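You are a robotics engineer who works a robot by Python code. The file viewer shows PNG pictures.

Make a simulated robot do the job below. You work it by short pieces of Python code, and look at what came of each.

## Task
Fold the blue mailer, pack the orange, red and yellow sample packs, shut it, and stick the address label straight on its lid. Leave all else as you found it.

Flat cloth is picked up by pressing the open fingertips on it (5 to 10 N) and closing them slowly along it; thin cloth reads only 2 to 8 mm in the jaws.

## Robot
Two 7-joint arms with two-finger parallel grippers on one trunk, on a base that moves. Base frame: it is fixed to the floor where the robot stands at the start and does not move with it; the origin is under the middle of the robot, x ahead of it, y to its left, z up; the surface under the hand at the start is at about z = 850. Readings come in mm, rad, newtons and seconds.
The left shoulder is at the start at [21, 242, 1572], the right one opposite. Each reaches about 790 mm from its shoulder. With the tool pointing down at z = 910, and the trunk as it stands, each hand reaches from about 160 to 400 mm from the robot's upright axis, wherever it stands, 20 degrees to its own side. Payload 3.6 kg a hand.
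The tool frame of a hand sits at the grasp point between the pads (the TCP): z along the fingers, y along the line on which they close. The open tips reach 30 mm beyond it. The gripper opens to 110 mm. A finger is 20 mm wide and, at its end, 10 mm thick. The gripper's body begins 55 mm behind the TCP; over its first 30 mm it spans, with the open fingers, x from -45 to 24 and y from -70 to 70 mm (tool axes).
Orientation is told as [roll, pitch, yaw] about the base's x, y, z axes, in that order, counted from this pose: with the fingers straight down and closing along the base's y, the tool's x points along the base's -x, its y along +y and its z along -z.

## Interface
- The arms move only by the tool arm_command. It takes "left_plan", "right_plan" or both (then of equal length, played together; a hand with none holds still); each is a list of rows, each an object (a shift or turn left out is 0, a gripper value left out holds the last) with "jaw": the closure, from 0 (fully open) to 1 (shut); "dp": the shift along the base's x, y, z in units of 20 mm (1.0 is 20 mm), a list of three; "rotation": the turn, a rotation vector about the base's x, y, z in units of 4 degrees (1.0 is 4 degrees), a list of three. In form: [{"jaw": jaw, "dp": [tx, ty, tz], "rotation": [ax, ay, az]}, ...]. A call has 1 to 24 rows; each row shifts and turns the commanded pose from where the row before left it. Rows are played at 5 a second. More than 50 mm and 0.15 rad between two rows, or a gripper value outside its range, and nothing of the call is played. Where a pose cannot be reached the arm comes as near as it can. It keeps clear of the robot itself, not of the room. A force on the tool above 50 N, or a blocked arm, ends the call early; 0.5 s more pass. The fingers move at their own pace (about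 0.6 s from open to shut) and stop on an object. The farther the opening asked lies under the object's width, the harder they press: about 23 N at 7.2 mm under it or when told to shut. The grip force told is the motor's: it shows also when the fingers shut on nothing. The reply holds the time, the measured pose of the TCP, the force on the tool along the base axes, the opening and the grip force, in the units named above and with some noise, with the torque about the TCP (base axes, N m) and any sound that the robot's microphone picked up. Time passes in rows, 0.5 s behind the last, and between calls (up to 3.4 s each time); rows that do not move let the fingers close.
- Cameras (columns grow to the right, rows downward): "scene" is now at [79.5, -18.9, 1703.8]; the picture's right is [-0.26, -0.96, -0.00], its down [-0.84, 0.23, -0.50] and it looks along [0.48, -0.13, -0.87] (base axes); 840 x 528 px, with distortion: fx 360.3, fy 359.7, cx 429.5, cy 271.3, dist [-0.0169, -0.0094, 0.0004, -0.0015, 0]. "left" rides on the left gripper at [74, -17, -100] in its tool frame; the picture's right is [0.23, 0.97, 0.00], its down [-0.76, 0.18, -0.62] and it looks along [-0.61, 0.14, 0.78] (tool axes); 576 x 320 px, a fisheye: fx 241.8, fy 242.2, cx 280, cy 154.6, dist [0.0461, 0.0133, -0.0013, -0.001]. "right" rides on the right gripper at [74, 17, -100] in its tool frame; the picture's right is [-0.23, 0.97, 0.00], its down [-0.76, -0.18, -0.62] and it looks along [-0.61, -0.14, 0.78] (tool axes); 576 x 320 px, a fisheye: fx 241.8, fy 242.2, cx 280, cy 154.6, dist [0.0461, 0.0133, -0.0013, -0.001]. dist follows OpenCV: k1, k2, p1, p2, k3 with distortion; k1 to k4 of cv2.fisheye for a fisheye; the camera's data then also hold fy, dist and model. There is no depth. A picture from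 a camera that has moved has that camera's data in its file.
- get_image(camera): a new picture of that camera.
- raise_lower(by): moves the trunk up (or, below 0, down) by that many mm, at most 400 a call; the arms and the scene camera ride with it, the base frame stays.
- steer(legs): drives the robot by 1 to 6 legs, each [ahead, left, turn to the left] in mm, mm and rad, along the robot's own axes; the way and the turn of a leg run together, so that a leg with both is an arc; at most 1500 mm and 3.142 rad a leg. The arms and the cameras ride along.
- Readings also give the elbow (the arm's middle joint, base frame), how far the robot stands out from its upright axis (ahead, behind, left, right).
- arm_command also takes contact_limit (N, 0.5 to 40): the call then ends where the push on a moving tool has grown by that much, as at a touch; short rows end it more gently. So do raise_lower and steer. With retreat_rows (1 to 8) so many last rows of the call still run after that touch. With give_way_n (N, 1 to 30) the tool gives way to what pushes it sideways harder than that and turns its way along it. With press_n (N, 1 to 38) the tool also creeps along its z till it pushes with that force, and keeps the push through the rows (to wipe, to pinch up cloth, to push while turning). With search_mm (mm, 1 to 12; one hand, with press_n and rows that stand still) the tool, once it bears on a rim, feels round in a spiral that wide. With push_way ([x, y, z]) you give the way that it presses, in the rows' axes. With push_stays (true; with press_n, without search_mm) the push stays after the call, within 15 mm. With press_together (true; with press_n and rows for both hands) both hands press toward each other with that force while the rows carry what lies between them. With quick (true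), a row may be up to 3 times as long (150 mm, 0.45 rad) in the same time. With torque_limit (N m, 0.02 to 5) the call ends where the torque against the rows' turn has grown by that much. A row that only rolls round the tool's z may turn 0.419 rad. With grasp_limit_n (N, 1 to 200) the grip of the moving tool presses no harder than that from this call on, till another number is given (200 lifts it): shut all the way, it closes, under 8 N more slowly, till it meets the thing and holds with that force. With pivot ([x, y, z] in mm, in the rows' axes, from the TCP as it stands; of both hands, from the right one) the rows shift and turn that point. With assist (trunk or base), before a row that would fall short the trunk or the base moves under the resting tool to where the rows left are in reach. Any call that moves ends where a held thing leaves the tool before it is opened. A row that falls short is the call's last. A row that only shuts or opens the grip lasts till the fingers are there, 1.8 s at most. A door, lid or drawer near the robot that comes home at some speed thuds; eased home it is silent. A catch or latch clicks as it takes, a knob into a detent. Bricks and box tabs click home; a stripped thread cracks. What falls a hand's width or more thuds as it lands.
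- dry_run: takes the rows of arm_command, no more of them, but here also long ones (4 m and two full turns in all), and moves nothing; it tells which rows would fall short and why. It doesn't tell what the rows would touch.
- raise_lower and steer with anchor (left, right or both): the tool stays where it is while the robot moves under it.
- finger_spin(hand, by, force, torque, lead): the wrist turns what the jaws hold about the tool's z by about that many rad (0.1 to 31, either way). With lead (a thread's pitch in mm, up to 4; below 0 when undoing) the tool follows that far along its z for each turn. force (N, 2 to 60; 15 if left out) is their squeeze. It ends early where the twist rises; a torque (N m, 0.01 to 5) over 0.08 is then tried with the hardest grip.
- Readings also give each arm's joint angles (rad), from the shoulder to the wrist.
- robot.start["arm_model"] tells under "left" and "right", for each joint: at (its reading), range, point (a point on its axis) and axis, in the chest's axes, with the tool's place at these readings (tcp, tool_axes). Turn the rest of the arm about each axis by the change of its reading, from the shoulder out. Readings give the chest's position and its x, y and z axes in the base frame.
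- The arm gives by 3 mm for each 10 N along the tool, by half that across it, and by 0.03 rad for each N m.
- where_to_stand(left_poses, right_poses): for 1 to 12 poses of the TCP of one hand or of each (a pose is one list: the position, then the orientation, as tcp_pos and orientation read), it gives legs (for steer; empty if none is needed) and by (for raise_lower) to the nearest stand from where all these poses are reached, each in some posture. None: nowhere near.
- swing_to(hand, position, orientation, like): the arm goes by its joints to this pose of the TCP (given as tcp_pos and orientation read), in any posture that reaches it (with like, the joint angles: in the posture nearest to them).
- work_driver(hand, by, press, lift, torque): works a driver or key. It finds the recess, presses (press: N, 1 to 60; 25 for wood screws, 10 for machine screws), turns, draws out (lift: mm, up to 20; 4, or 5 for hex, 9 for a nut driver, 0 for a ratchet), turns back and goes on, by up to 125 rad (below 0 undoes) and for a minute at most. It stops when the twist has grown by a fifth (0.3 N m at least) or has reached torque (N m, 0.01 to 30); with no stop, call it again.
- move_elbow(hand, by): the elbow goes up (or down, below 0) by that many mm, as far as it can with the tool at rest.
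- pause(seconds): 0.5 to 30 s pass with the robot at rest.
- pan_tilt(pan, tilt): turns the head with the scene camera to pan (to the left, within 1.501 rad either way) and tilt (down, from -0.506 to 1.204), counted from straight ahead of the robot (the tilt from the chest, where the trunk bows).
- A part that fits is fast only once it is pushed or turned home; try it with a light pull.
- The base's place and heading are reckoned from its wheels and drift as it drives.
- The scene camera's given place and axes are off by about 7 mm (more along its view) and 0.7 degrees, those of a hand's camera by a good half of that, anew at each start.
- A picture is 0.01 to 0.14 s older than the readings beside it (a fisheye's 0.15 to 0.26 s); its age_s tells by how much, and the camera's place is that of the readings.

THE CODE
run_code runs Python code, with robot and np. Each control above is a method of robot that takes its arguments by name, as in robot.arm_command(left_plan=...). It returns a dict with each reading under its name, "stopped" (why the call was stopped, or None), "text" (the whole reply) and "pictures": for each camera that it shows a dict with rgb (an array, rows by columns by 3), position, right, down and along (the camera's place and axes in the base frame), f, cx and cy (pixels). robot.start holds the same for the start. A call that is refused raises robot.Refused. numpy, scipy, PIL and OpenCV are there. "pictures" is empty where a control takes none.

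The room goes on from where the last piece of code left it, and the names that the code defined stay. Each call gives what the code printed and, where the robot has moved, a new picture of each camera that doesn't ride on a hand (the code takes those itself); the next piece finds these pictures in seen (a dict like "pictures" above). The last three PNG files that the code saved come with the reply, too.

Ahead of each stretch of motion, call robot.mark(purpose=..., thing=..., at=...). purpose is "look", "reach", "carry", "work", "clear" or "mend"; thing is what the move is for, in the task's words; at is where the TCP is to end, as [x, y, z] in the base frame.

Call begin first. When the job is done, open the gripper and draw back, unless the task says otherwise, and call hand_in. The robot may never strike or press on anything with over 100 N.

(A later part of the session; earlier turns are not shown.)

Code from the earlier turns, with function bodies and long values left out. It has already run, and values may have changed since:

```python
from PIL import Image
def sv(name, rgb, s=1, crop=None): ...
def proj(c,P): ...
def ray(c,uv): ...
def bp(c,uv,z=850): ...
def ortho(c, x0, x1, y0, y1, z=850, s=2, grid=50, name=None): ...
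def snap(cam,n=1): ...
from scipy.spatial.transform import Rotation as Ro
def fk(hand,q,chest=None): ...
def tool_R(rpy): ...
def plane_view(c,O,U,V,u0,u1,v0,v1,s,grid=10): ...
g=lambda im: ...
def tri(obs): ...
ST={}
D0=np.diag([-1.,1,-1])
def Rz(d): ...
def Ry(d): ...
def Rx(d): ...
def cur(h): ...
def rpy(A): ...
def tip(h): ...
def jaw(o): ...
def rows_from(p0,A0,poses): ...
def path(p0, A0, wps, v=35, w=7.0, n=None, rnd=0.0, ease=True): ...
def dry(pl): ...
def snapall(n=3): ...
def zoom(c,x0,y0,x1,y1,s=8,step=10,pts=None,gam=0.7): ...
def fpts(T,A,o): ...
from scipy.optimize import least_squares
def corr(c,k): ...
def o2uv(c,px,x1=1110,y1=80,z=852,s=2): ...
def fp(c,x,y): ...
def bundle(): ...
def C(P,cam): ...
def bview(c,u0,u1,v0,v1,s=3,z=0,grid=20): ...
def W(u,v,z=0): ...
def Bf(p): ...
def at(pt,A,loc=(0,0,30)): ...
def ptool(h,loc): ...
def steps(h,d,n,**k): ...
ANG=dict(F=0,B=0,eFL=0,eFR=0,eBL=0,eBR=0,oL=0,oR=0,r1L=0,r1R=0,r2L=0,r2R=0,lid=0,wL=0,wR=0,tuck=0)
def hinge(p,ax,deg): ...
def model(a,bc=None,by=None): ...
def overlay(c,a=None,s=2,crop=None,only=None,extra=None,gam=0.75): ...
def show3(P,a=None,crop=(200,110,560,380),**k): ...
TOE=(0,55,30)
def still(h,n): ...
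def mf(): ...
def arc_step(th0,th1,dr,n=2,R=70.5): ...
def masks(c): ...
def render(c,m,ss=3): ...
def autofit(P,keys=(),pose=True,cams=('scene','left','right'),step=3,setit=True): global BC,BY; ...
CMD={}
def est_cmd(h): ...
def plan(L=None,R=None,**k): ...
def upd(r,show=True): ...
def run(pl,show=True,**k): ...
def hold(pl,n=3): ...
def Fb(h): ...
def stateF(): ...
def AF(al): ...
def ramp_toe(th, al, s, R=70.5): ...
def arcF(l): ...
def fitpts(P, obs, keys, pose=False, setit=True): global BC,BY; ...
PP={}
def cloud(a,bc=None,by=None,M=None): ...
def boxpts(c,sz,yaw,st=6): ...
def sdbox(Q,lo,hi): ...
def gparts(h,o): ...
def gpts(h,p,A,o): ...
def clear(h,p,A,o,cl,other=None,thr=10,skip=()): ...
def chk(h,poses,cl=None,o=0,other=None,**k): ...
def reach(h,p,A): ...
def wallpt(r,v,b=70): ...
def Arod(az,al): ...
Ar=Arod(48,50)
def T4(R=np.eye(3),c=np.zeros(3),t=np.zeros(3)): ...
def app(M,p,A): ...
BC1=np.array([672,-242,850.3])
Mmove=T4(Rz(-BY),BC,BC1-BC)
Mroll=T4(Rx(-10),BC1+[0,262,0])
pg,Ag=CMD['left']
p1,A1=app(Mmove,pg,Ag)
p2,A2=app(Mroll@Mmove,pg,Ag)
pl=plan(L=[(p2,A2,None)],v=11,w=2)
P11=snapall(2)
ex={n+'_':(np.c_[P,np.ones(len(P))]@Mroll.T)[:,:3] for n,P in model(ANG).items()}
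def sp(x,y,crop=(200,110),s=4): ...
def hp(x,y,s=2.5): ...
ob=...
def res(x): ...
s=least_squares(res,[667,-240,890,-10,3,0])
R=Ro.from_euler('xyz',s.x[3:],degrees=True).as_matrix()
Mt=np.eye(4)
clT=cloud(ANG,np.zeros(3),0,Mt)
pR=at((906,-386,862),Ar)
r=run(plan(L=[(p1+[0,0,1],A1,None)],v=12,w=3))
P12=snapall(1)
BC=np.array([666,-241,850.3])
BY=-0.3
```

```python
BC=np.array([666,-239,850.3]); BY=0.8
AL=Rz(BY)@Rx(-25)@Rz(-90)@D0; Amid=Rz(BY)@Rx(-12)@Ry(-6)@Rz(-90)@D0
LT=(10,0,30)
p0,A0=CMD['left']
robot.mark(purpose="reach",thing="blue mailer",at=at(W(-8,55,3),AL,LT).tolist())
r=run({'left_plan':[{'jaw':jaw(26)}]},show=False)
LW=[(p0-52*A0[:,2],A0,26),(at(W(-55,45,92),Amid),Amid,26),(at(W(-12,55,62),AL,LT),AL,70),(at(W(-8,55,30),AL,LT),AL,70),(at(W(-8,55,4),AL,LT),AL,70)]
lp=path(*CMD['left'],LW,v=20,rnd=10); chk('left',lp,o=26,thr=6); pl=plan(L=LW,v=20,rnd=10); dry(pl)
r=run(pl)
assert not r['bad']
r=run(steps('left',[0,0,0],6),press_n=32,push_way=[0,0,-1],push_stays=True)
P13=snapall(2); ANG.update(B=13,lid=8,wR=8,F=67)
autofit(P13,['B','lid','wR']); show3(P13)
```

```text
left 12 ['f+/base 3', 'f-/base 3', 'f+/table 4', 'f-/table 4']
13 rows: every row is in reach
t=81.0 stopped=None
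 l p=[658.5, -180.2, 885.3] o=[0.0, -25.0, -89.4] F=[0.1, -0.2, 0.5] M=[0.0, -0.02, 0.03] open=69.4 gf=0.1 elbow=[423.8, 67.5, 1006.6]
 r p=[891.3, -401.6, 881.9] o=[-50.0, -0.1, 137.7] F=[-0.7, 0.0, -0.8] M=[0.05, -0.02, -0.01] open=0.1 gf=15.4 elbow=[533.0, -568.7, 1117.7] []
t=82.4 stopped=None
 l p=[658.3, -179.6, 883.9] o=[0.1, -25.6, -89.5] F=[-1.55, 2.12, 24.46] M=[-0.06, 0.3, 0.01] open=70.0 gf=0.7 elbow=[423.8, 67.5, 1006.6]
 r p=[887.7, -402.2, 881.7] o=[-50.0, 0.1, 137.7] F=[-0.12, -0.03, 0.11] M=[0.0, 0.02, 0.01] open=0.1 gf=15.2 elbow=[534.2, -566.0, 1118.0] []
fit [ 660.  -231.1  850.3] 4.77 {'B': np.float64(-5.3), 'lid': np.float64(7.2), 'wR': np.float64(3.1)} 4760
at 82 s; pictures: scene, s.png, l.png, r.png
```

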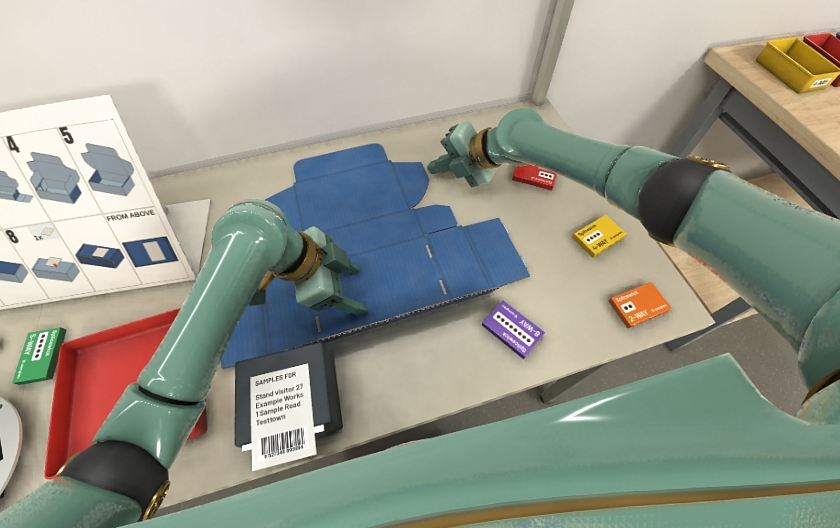

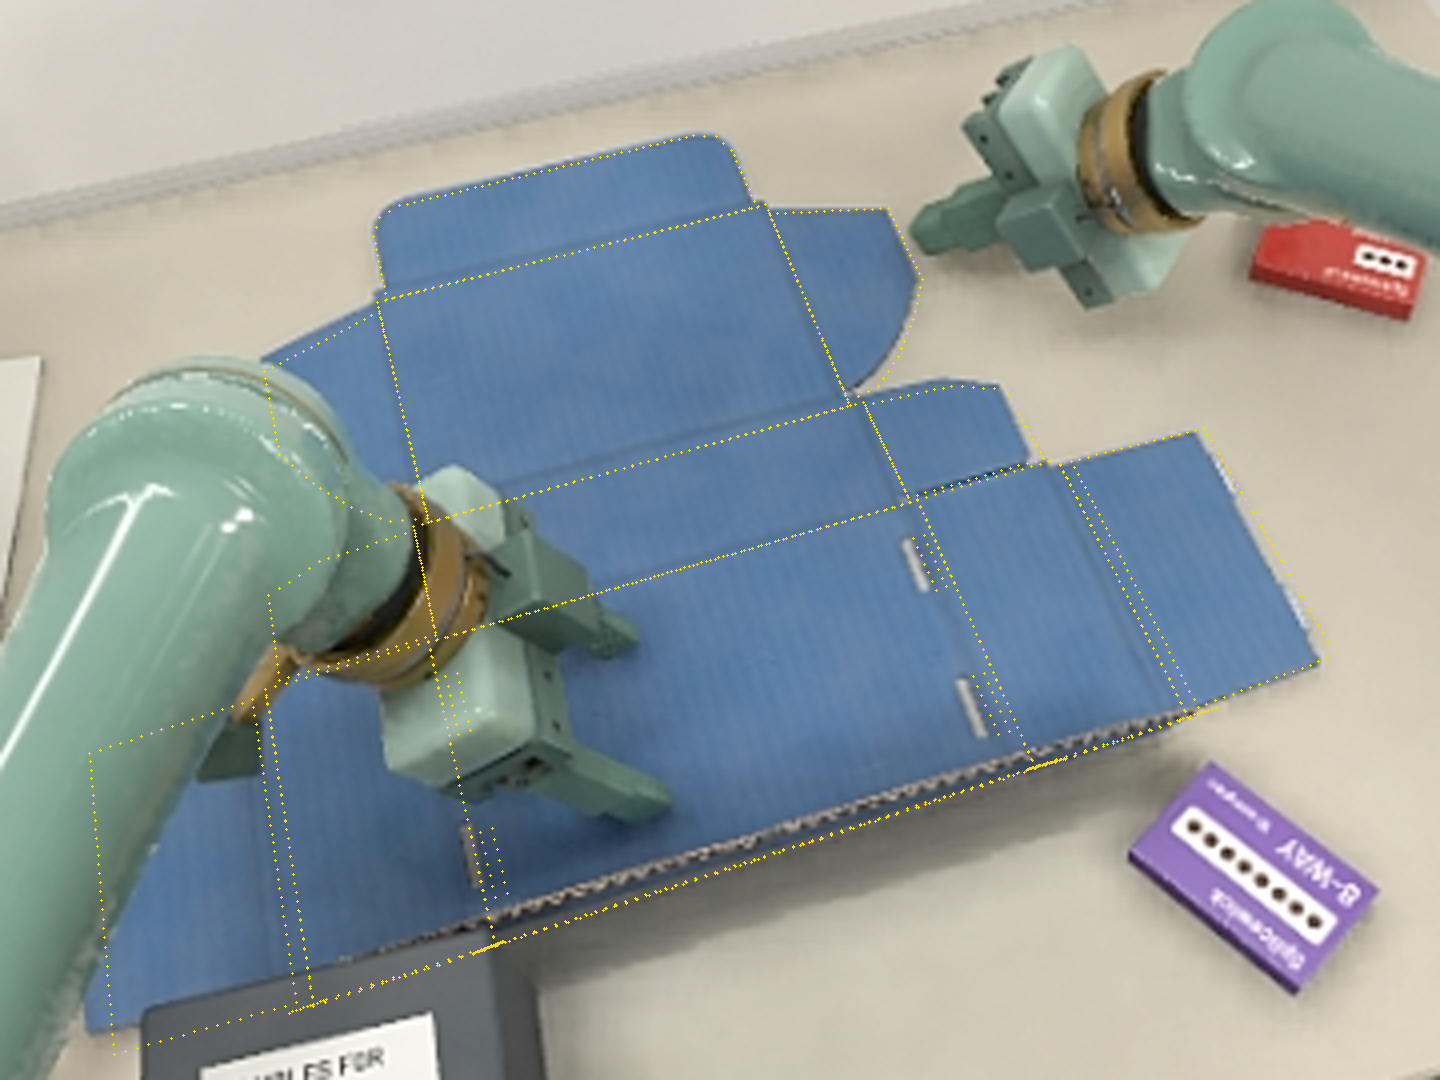

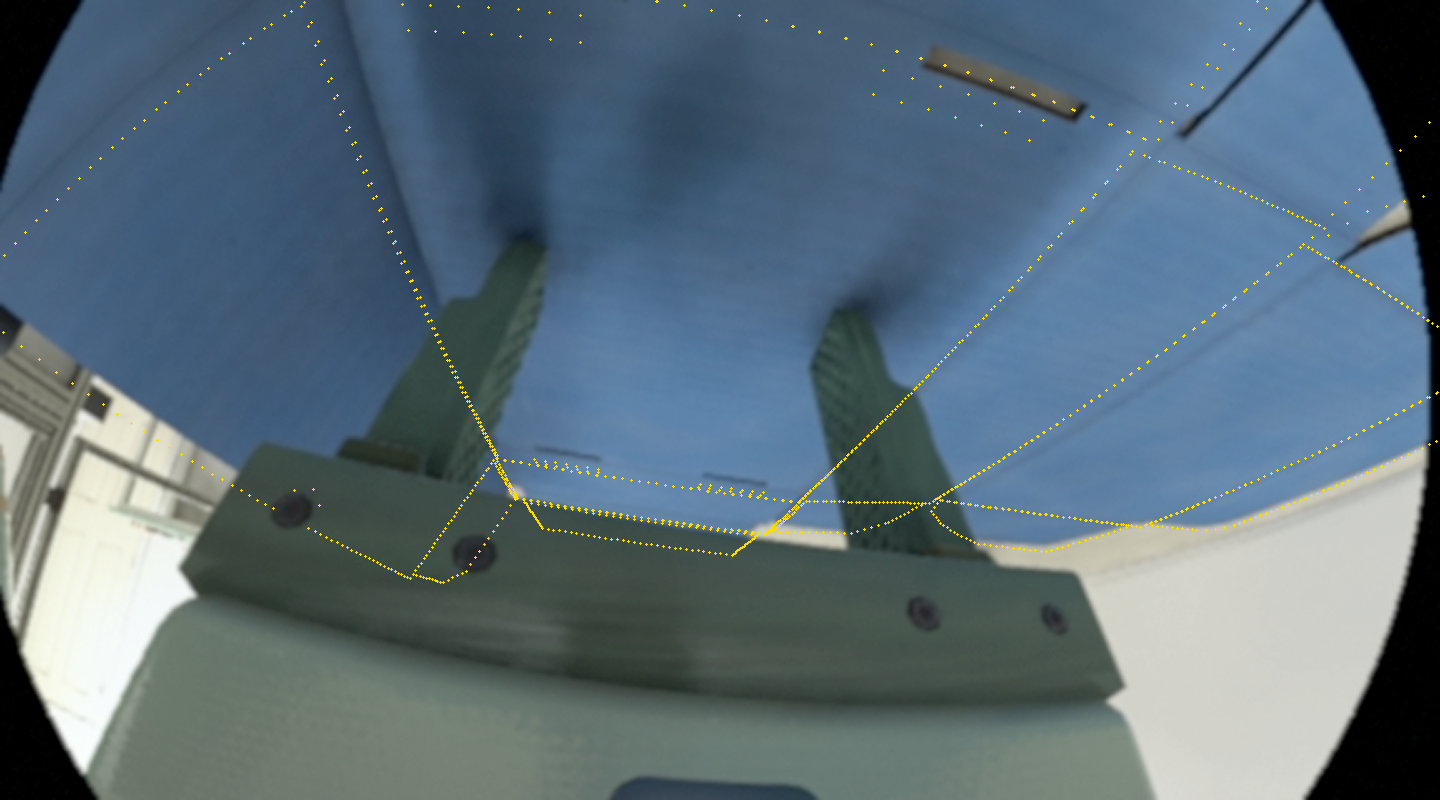

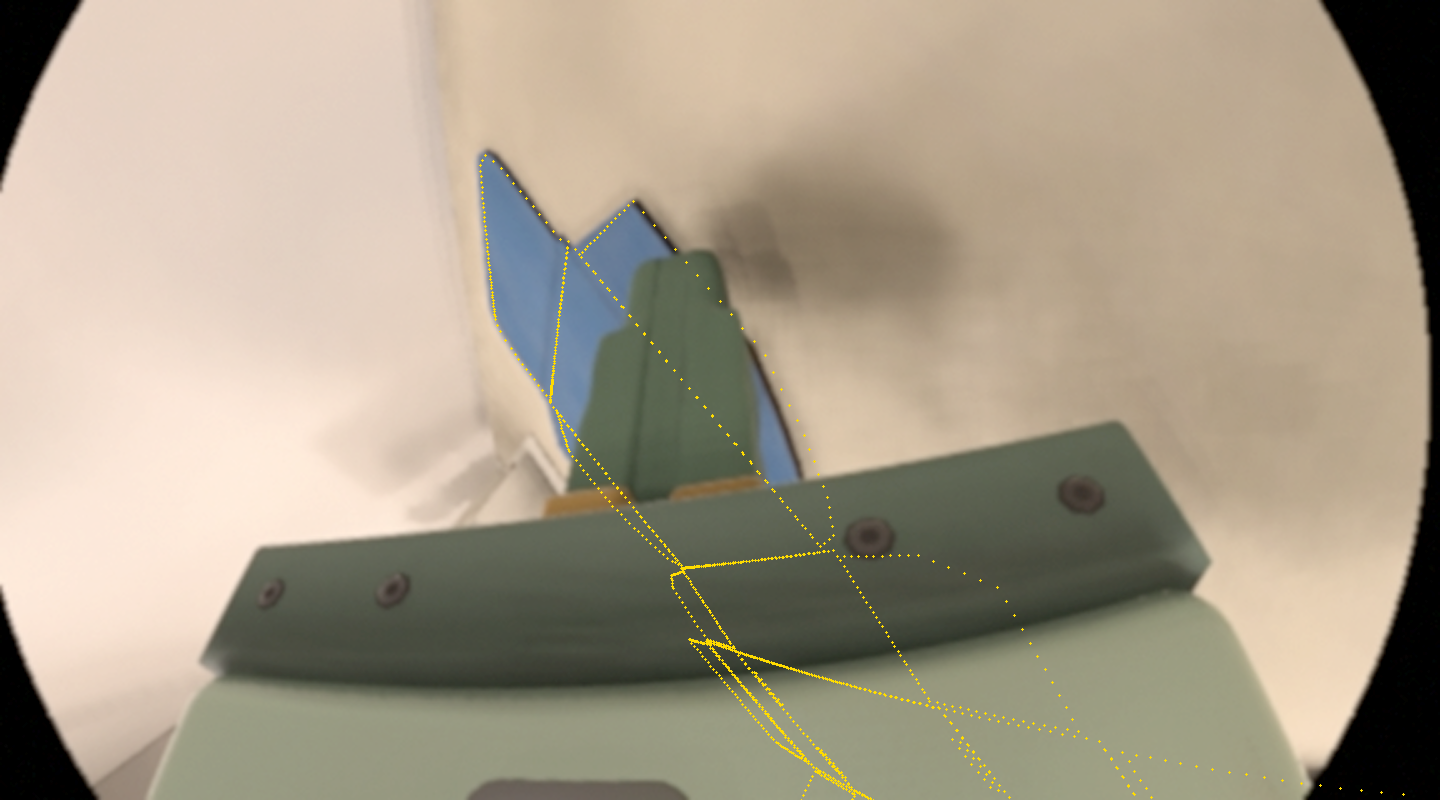

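```python
ANG.update(B=0,lid=0,wR=0,F=68); BC=np.array([667,-225,850.3]); BY=3.7
autofit(P13); show3(P13)
print(W(-98,181,53),W(208,-166),W(262,-166),Bf(ptool('left',LT)))
for u in (220,235):
  for ro in (0,10,20,25):
    A=Rz(BY)@Ry(-ro)@Rx(2)@D0; p=at(W(u,-166,0),A,(10,-55,30)); print(u,ro,reach('right',p,A))
```

```text
fit [ 662.1 -223.1  850.3] 3.52 {} 4026
[553.20606656 -48.49888333 903.3       ] [ 879.90945    -376.08078033  850.3       ] [ 933.80781854 -372.76930502  850.3       ] [-1.29109591 39.75282612  2.22499336]
220 0 661.9938048346751
220 10 626.5115466842977
220 20 594.7005212825205
220 25 580.6887375642139
235 0 676.0530877545787
235 10 640.4441904480761
235 20 608.4299013340091
235 25 594.2822263859517
at 82 s; pictures: s.png, l.png, r.png
```

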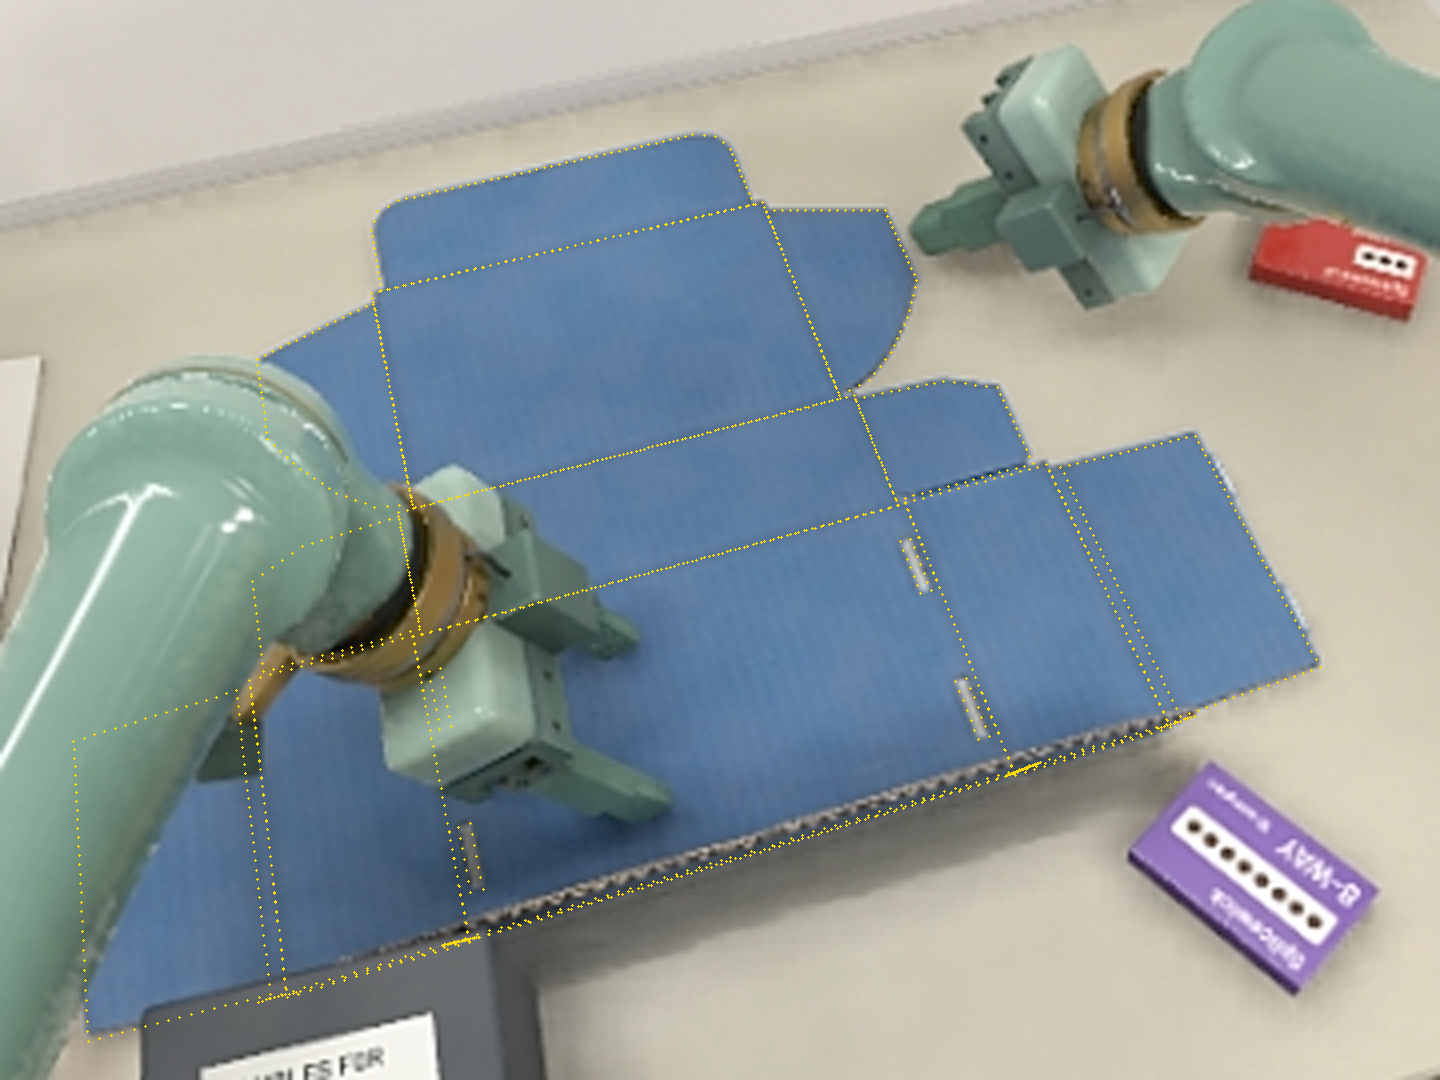

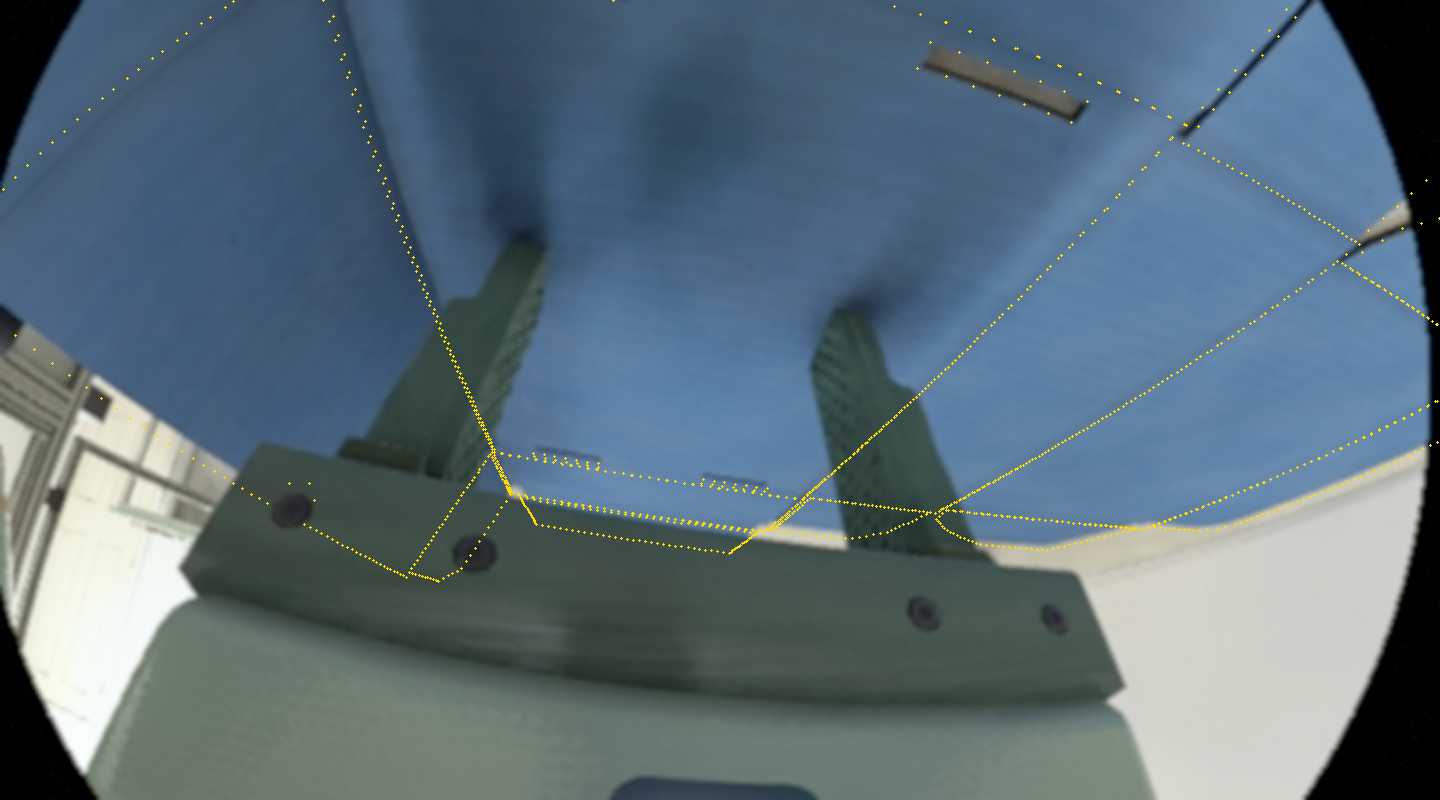

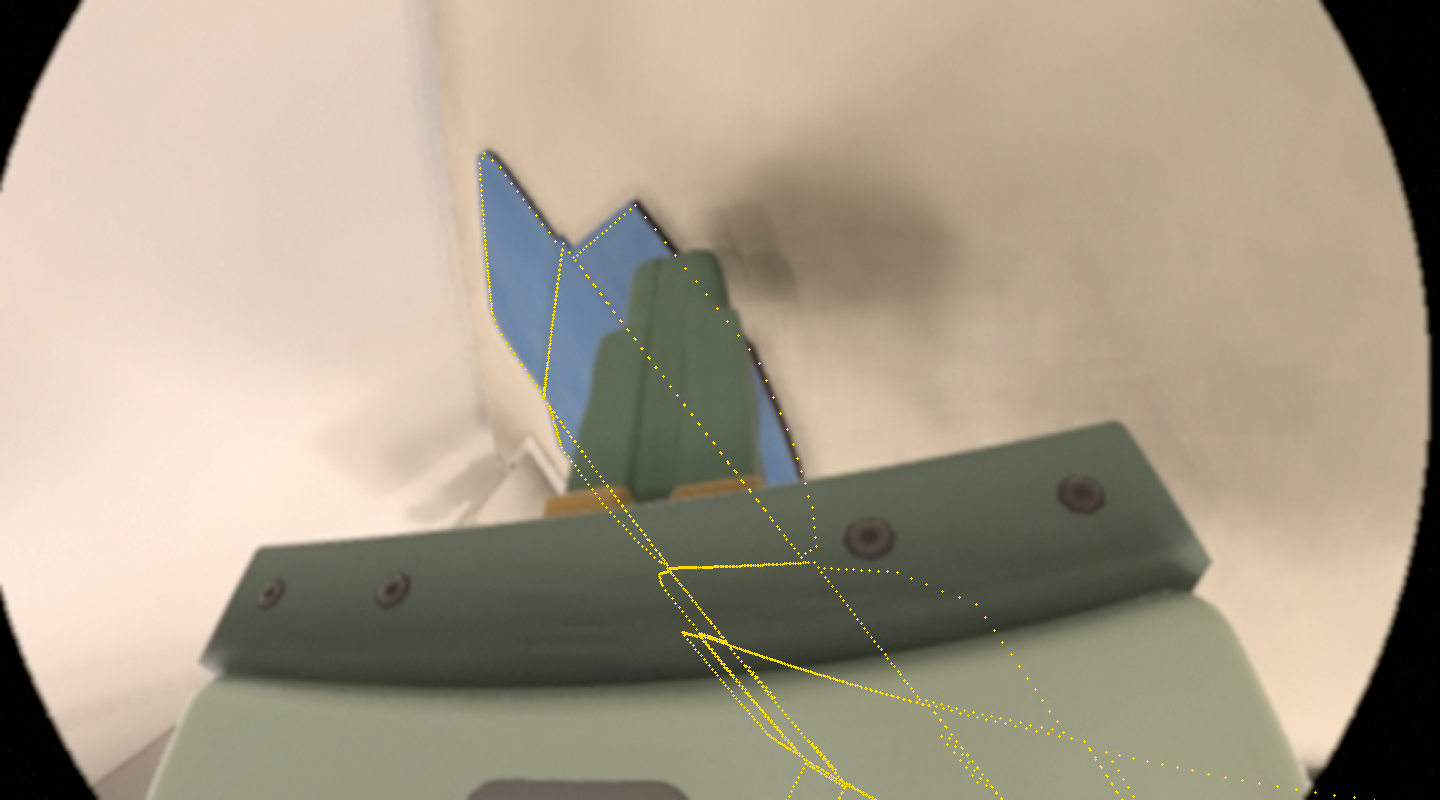

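```python
Apre=Arod(75,28); ppre=at(W(215,-185,28),Apre,TOE); print(reach('right',ppre,Apre))
Apre=Arod(62,35); ppre=at(W(200,-190,28),Apre,TOE); print(reach('right',ppre,Apre))
RW=[(CMD['right'][0]+[-6,-6,22],Ar,110),(ppre,Apre,110)]
chk('right',path(*CMD['right'],RW,v=18),o=110)
pl=plan(R=RW,v=18,rnd=6); dry(pl)
robot.mark(purpose="mend",thing="blue mailer lid",at=ppre.tolist())
r=run(pl)
assert not r['bad']
r=upd(robot.steer(legs=[[25,0,0.262]],anchor="both")); print(r['text'])
for h in('left','right'): est_cmd(h)
P14=snapall(2); show3(P14)
```

```text
616.3843350491792
582.3733582224811
  right 0 ['f+/table -27', 't+/table -13']
  right 1 ['f+/table -11', 't+/table 4']
  right 2 ['f+/table 1']
5 rows: every row is in reach
t=84.5 stopped=None
 l p=[658.3, -179.6, 883.9] o=[0.1, -25.6, -89.5] F=[-1.6, 2.3, 30.6] M=[-0.05, 0.34, -0.03] open=70.0 gf=0.1 elbow=[423.8, 67.5, 1006.6]
 r p=[885.5, -376.1, 933.0] o=[-35.2, -0.1, 152.0] F=[-0.4, -0.2, 0.2] M=[-0.01, 0.0, 0.02] open=109.8 gf=0.2 elbow=[572.1, -544.8, 1174.3] []
t=87.1 stopped=None
 l p=[658.0, -179.9, 883.9] o=[0.1, -25.2, -89.4] F=[-4.9, 8.3, 30.5] M=[0.1, 0.36, -0.05] open=70.0 gf=0.1 elbow=[411.8, 40.8, 1012.5]
 r p=[885.7, -376.9, 934.6] o=[-35.0, 0.0, 151.9] F=[-0.3, 0.6, 0.7] M=[0.01, 0.01, 0.03] open=109.8 gf=0.0 elbow=[612.1, -624.7, 1193.7] []
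clock: 87.1
left_tcp_pos: [658.0, -179.9, 883.9]
left_orientation: [0.002, -0.44, -1.561]
left_contact_force: [-4.9, 8.3, 30.5]
left_still pressing with: 32
left_moment: [0.1, 0.36, -0.05]
left_opening: 70.0
left_finger_force: 0.1
left_joint angles: [0.543, -0.019, -0.787, 1.463, 1.3, -1.895, -0.358]
left_elbow: [411.8, 40.8, 1012.5]
right_tcp_pos: [885.7, -376.9, 934.6]
right_orientation: [-0.61, 0.0, 2.651]
right_contact_force: [-0.3, 0.6, 0.7]
right_moment: [0.01, 0.01, 0.03]
right_opening: 109.8
right_finger_force: 0.0
right_joint angles: [1.183, 0.96, -1.504, 1.365, 1.927, -0.78, -1.976]
right_elbow: [612.1, -624.7, 1193.7]
trunk travel left (down, up): [-399.0, 365.0]
robot x, y, heading: [266.4, -214.9, 0.256]
stands out: [611.0, 327.0, 307.0, 543.0]
chest position: [290.0, -209.3, 1284.8]
chest axes: [[0.9641, 0.2553, -0.0724], [-0.2561, 0.9667, -0.001], [0.0697, 0.0195, 0.9974]]
head pan, tilt: [-0.267, 1.047]
at 87 s; pictures: scene, s.png, l.png, r.png
```

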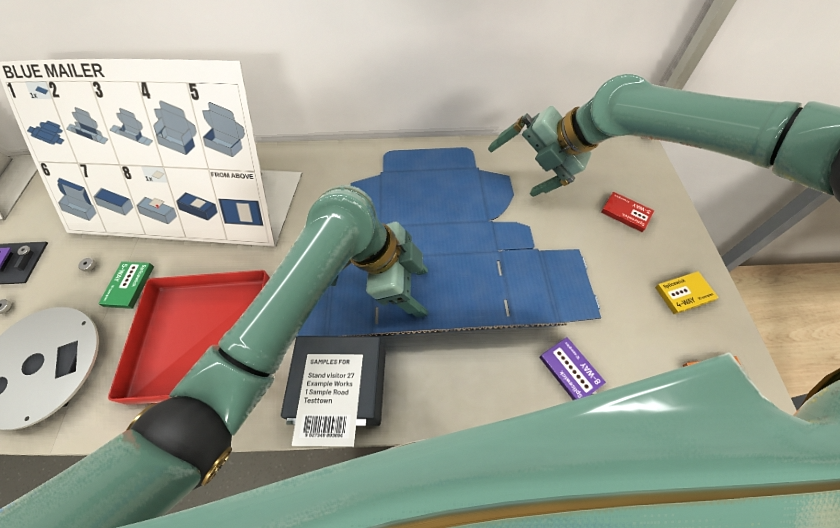

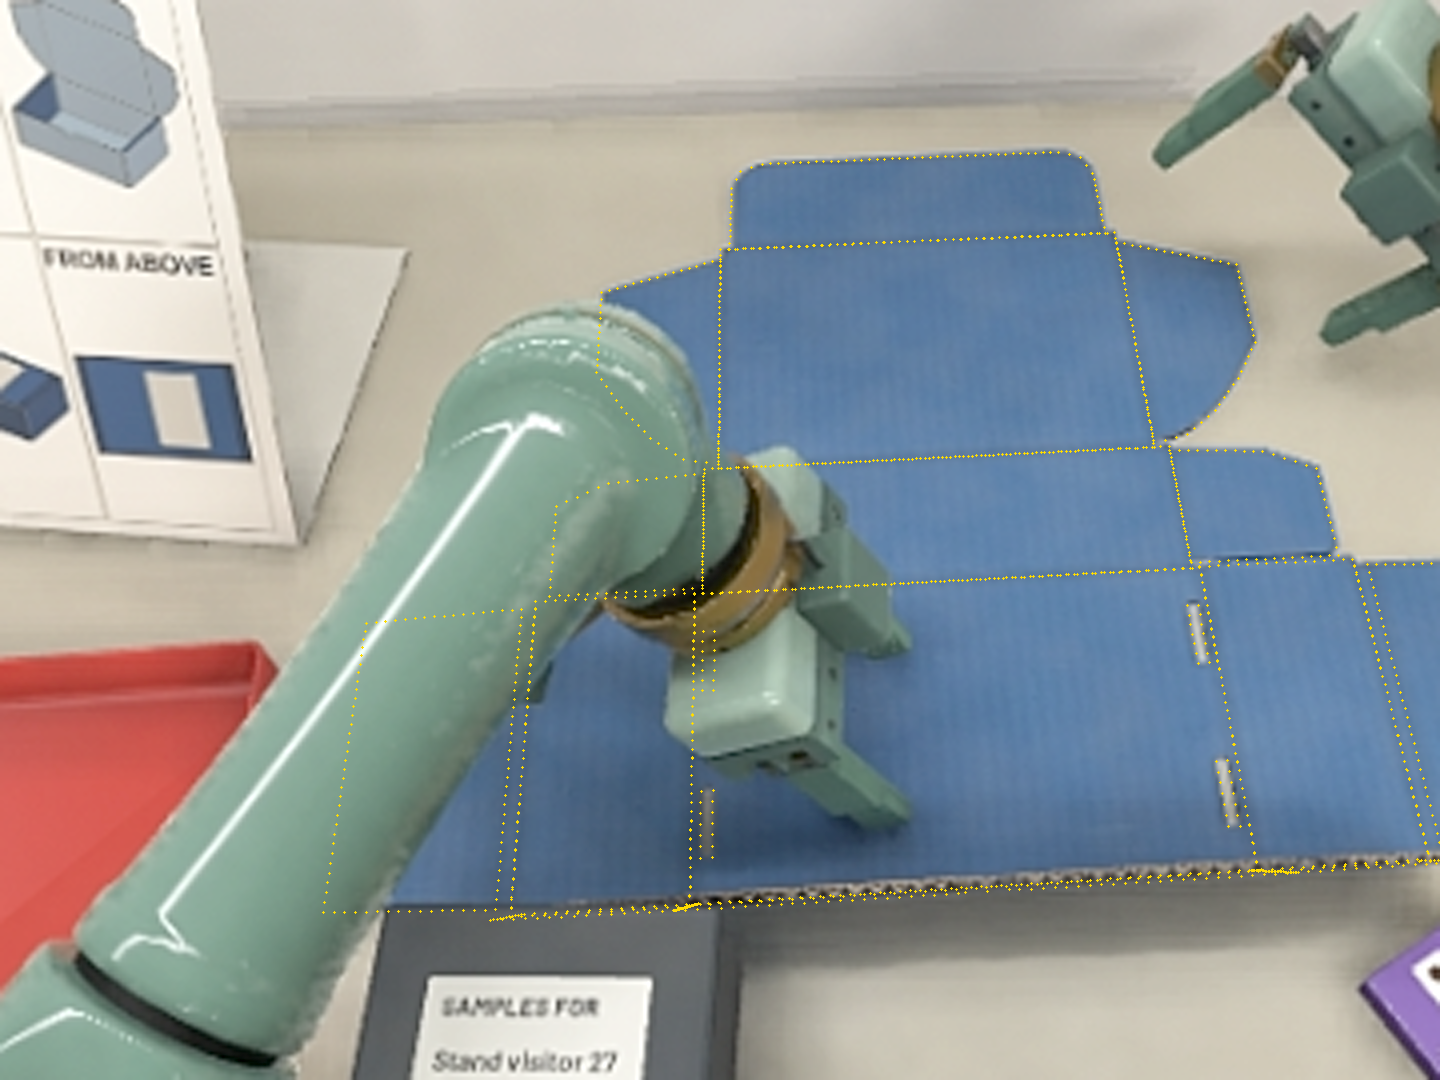

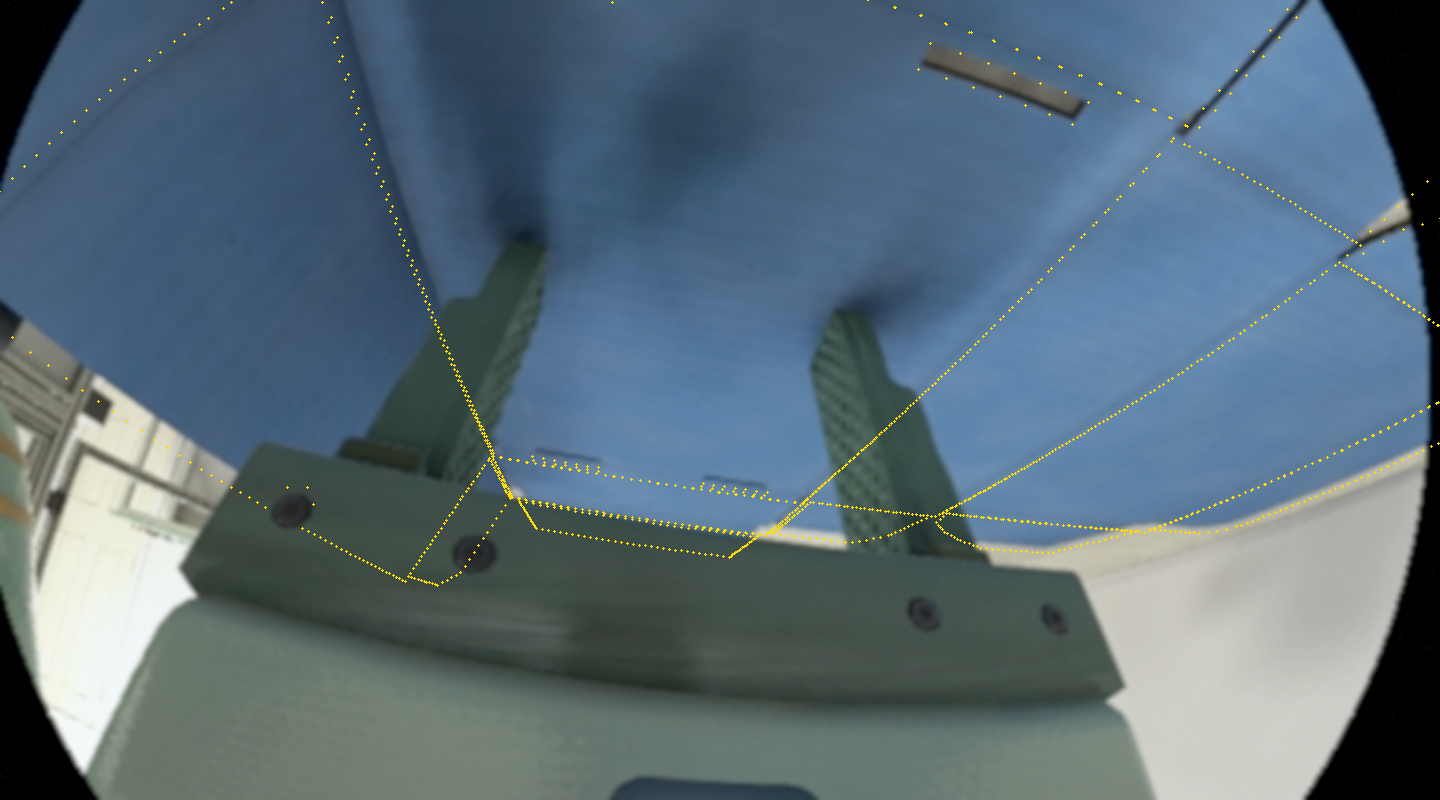

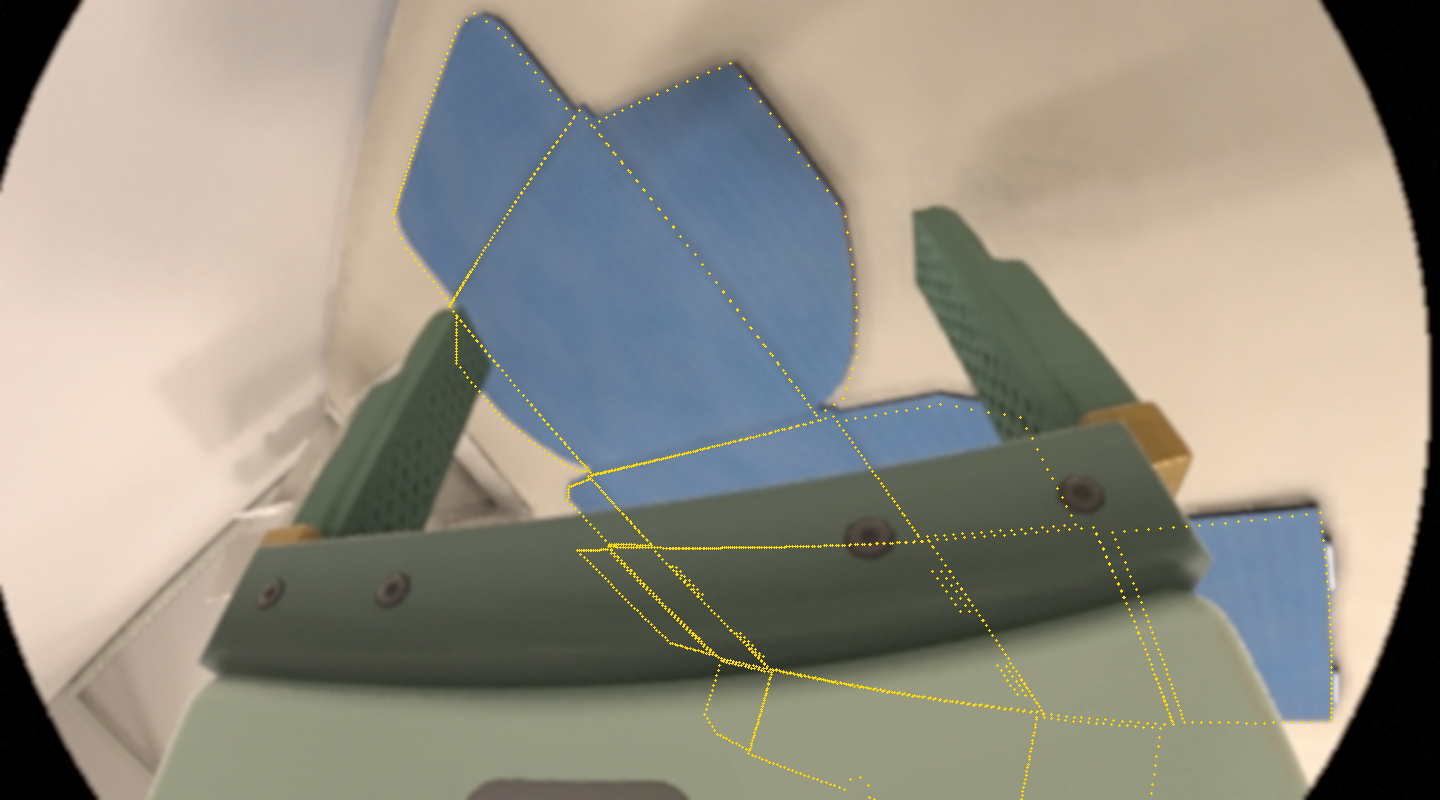

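```python
def Awk(psi,al,rho,io=0): return Rz(BY)@Ry(-io)@Rz(psi)@Rx(al)@Ry(-rho)@Rz(180)@D0
P1t=(10,55,30)
autofit(P14)
Aw=Awk(3,2.2,0)
RW=[(at(W(236,-174,16),Awk(0,8,3),P1t),Awk(0,8,3),None),(at(W(238,-170,3),Aw,P1t),Aw,None)]
print(reach('right',RW[-1][0],Aw))
rp=path(*CMD['right'],RW,v=14,w=6,rnd=4); chk('right',rp,o=110,thr=3); pl=plan(R=RW,v=14,w=6,rnd=4); dry(pl)
```

```text
fit [ 662.9 -224.6  850.3] 3.76 {} 4486
574.8543182843267
  right 9 ['f+/table 3']
10 rows: every row is in reach
at 87 s; pictures: scene
```

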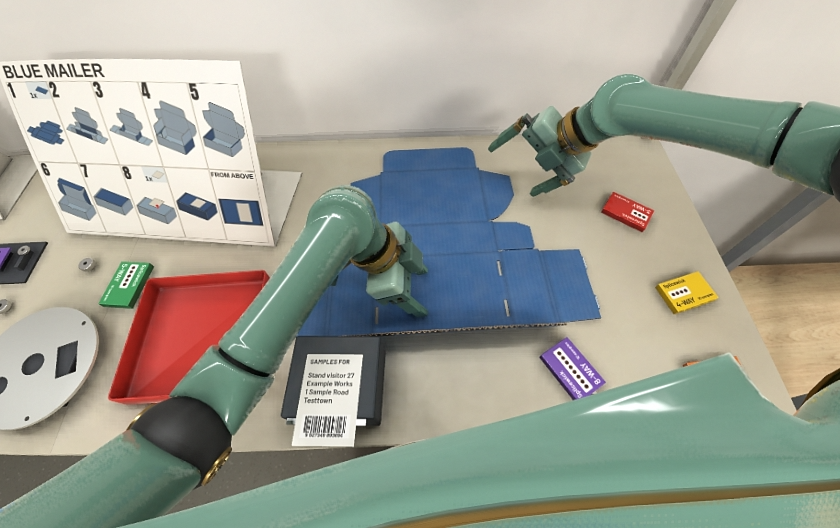

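```python
robot.mark(purpose="reach",thing="blue mailer lid",at=RW[-1][0].tolist())
r=run(pl); print(Bf(ptool('right',P1t)))
def touchdown(h,loc,first=None):
    z=Bf(ptool(h,loc))[2]
    d=(z-0.0) if first is None else first
    r=run(hold(steps(h,[0,0,-d/2],2),2),show=False); print('td',Bf(ptool(h,loc)).round(1),Fb(h).round(1))
    for i in range(4):
        if Fb(h)[2]>0.9: break
        r=run(hold(steps(h,[0,0,-0.8],1),2),show=False); print('td',Bf(ptool(h,loc)).round(1),Fb(h).round(1))
touchdown('right',P1t)
P15=snapall(2); Image.fromarray(zoom(P15['right'],300,20,440,160,6)).save('r.png')
```

```text
t=89.6 stopped=None
 l p=[658.0, -180.0, 883.9] o=[0.1, -25.2, -89.4] F=[-3.6, 6.8, 31.0] M=[0.15, 0.37, -0.1] open=70.0 gf=0.5 elbow=[411.8, 40.8, 1012.5]
 r p=[895.3, -329.2, 883.7] o=[-2.1, 0.3, -173.4] F=[0.5, 0.3, -1.1] M=[-0.02, 0.03, 0.02] open=109.8 gf=0.0 elbow=[666.0, -476.8, 1180.0] []
[ 237.92449139 -172.86394481    1.43639691]
td [ 237.1 -171.4    0.6] [ 0.3 -0.1 -0.2]
td [ 238.  -171.7    0.4] [-0.2  0.2  1.3]
at 91 s; pictures: scene, r.png
```

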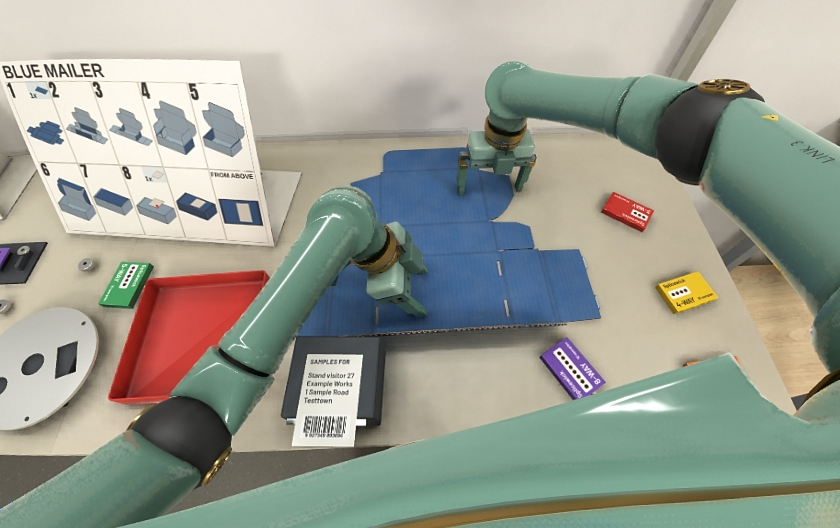

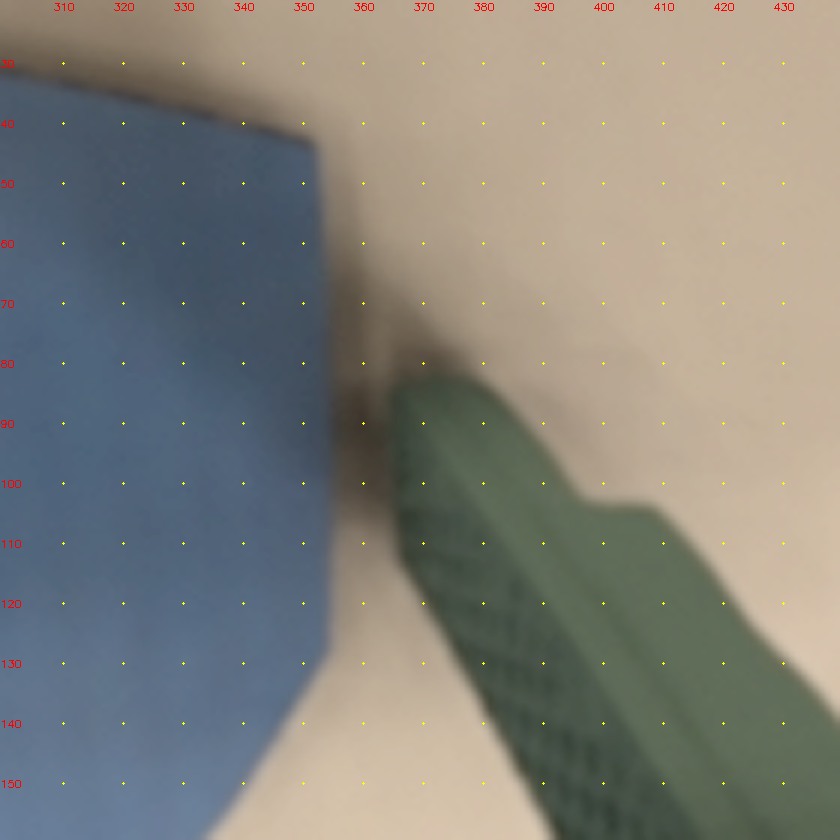

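```python
robot.mark(purpose="work",thing="blue mailer lid",at=at(W(236,-165,22),Awk(-3,14,34,8),P1t).tolist())
r=run(hold(steps('right',Rz(BY)@[0,1.8,0],4),2),show=False); print(Bf(ptool('right',P1t)).round(1),Fb('right').round(1))
for i in range(3):
    if Fb('right')[1]<-3.0: break
    r=run(hold(steps('right',Rz(BY)@[0,0.8,0],1),2),show=False); print(Bf(ptool('right',P1t)).round(1),Fb('right').round(1))
p0,A0=CMD['right']; c0=Bf(p0+A0@np.array(P1t)); Ac=Awk(3,2.2,0).T@A0
poses=[]
for h,al,rho,psi in [(0,2.2,0,3),(1.5,2.2,0,3),(5,2.5,0,3),(10,4,0,3),(15,7,4,3),(18,10,11,3),(20,12,18,3),(21,13,25,3),(22,14,31,3),(22,14,35,2),(22,14,35,-1),(22,14,35,-4)]:
    A=Awk(psi,al,rho,h/2.9 if h>6 else 0)@Ac; poses.append((at(W(c0[0]-h*h/270,c0[1],c0[2]+h),A,P1t),A,None))
pl={'right_plan':rows_from(p0,A0,poses)}; dry(pl)
r=run(pl,press_n=4,push_way=(Rz(BY)@[0,1,0]).tolist()); print(Bf(ptool('right',P1t)).round(1),Fb('right').round(1))
P16=snapall(2); sv('r.png',P16['right']['rgb'],2.5); sv('s.png',P16['scene']['rgb'],5,(370,90,630,290))
```

```text
[ 238.2 -165.6   -0.4] [-0.1 -2.3  0.4]
[ 238.3 -165.4   -0.5] [ 0.3 -4.5  0.7]
12 rows: every row is in reach
t=95.9 stopped=None
 l p=[658.5, -180.1, 883.9] o=[0.1, -25.3, -89.2] F=[-3.3, 6.3, 32.2] M=[0.12, 0.38, 0.07] open=70.0 gf=0.2 elbow=[411.0, 42.7, 1014.6]
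 r p=[878.8, -312.5, 900.9] o=[-19.4, 41.3, 168.8] F=[-0.2, -0.2, 0.6] M=[0.04, 0.02, -0.01] open=110.0 gf=0.1 elbow=[615.7, -582.6, 1142.2] []
[ 235.8 -152.2   22.2] [-0.2 -0.2  0.6]
at 96 s; pictures: scene, r.png, s.png
```

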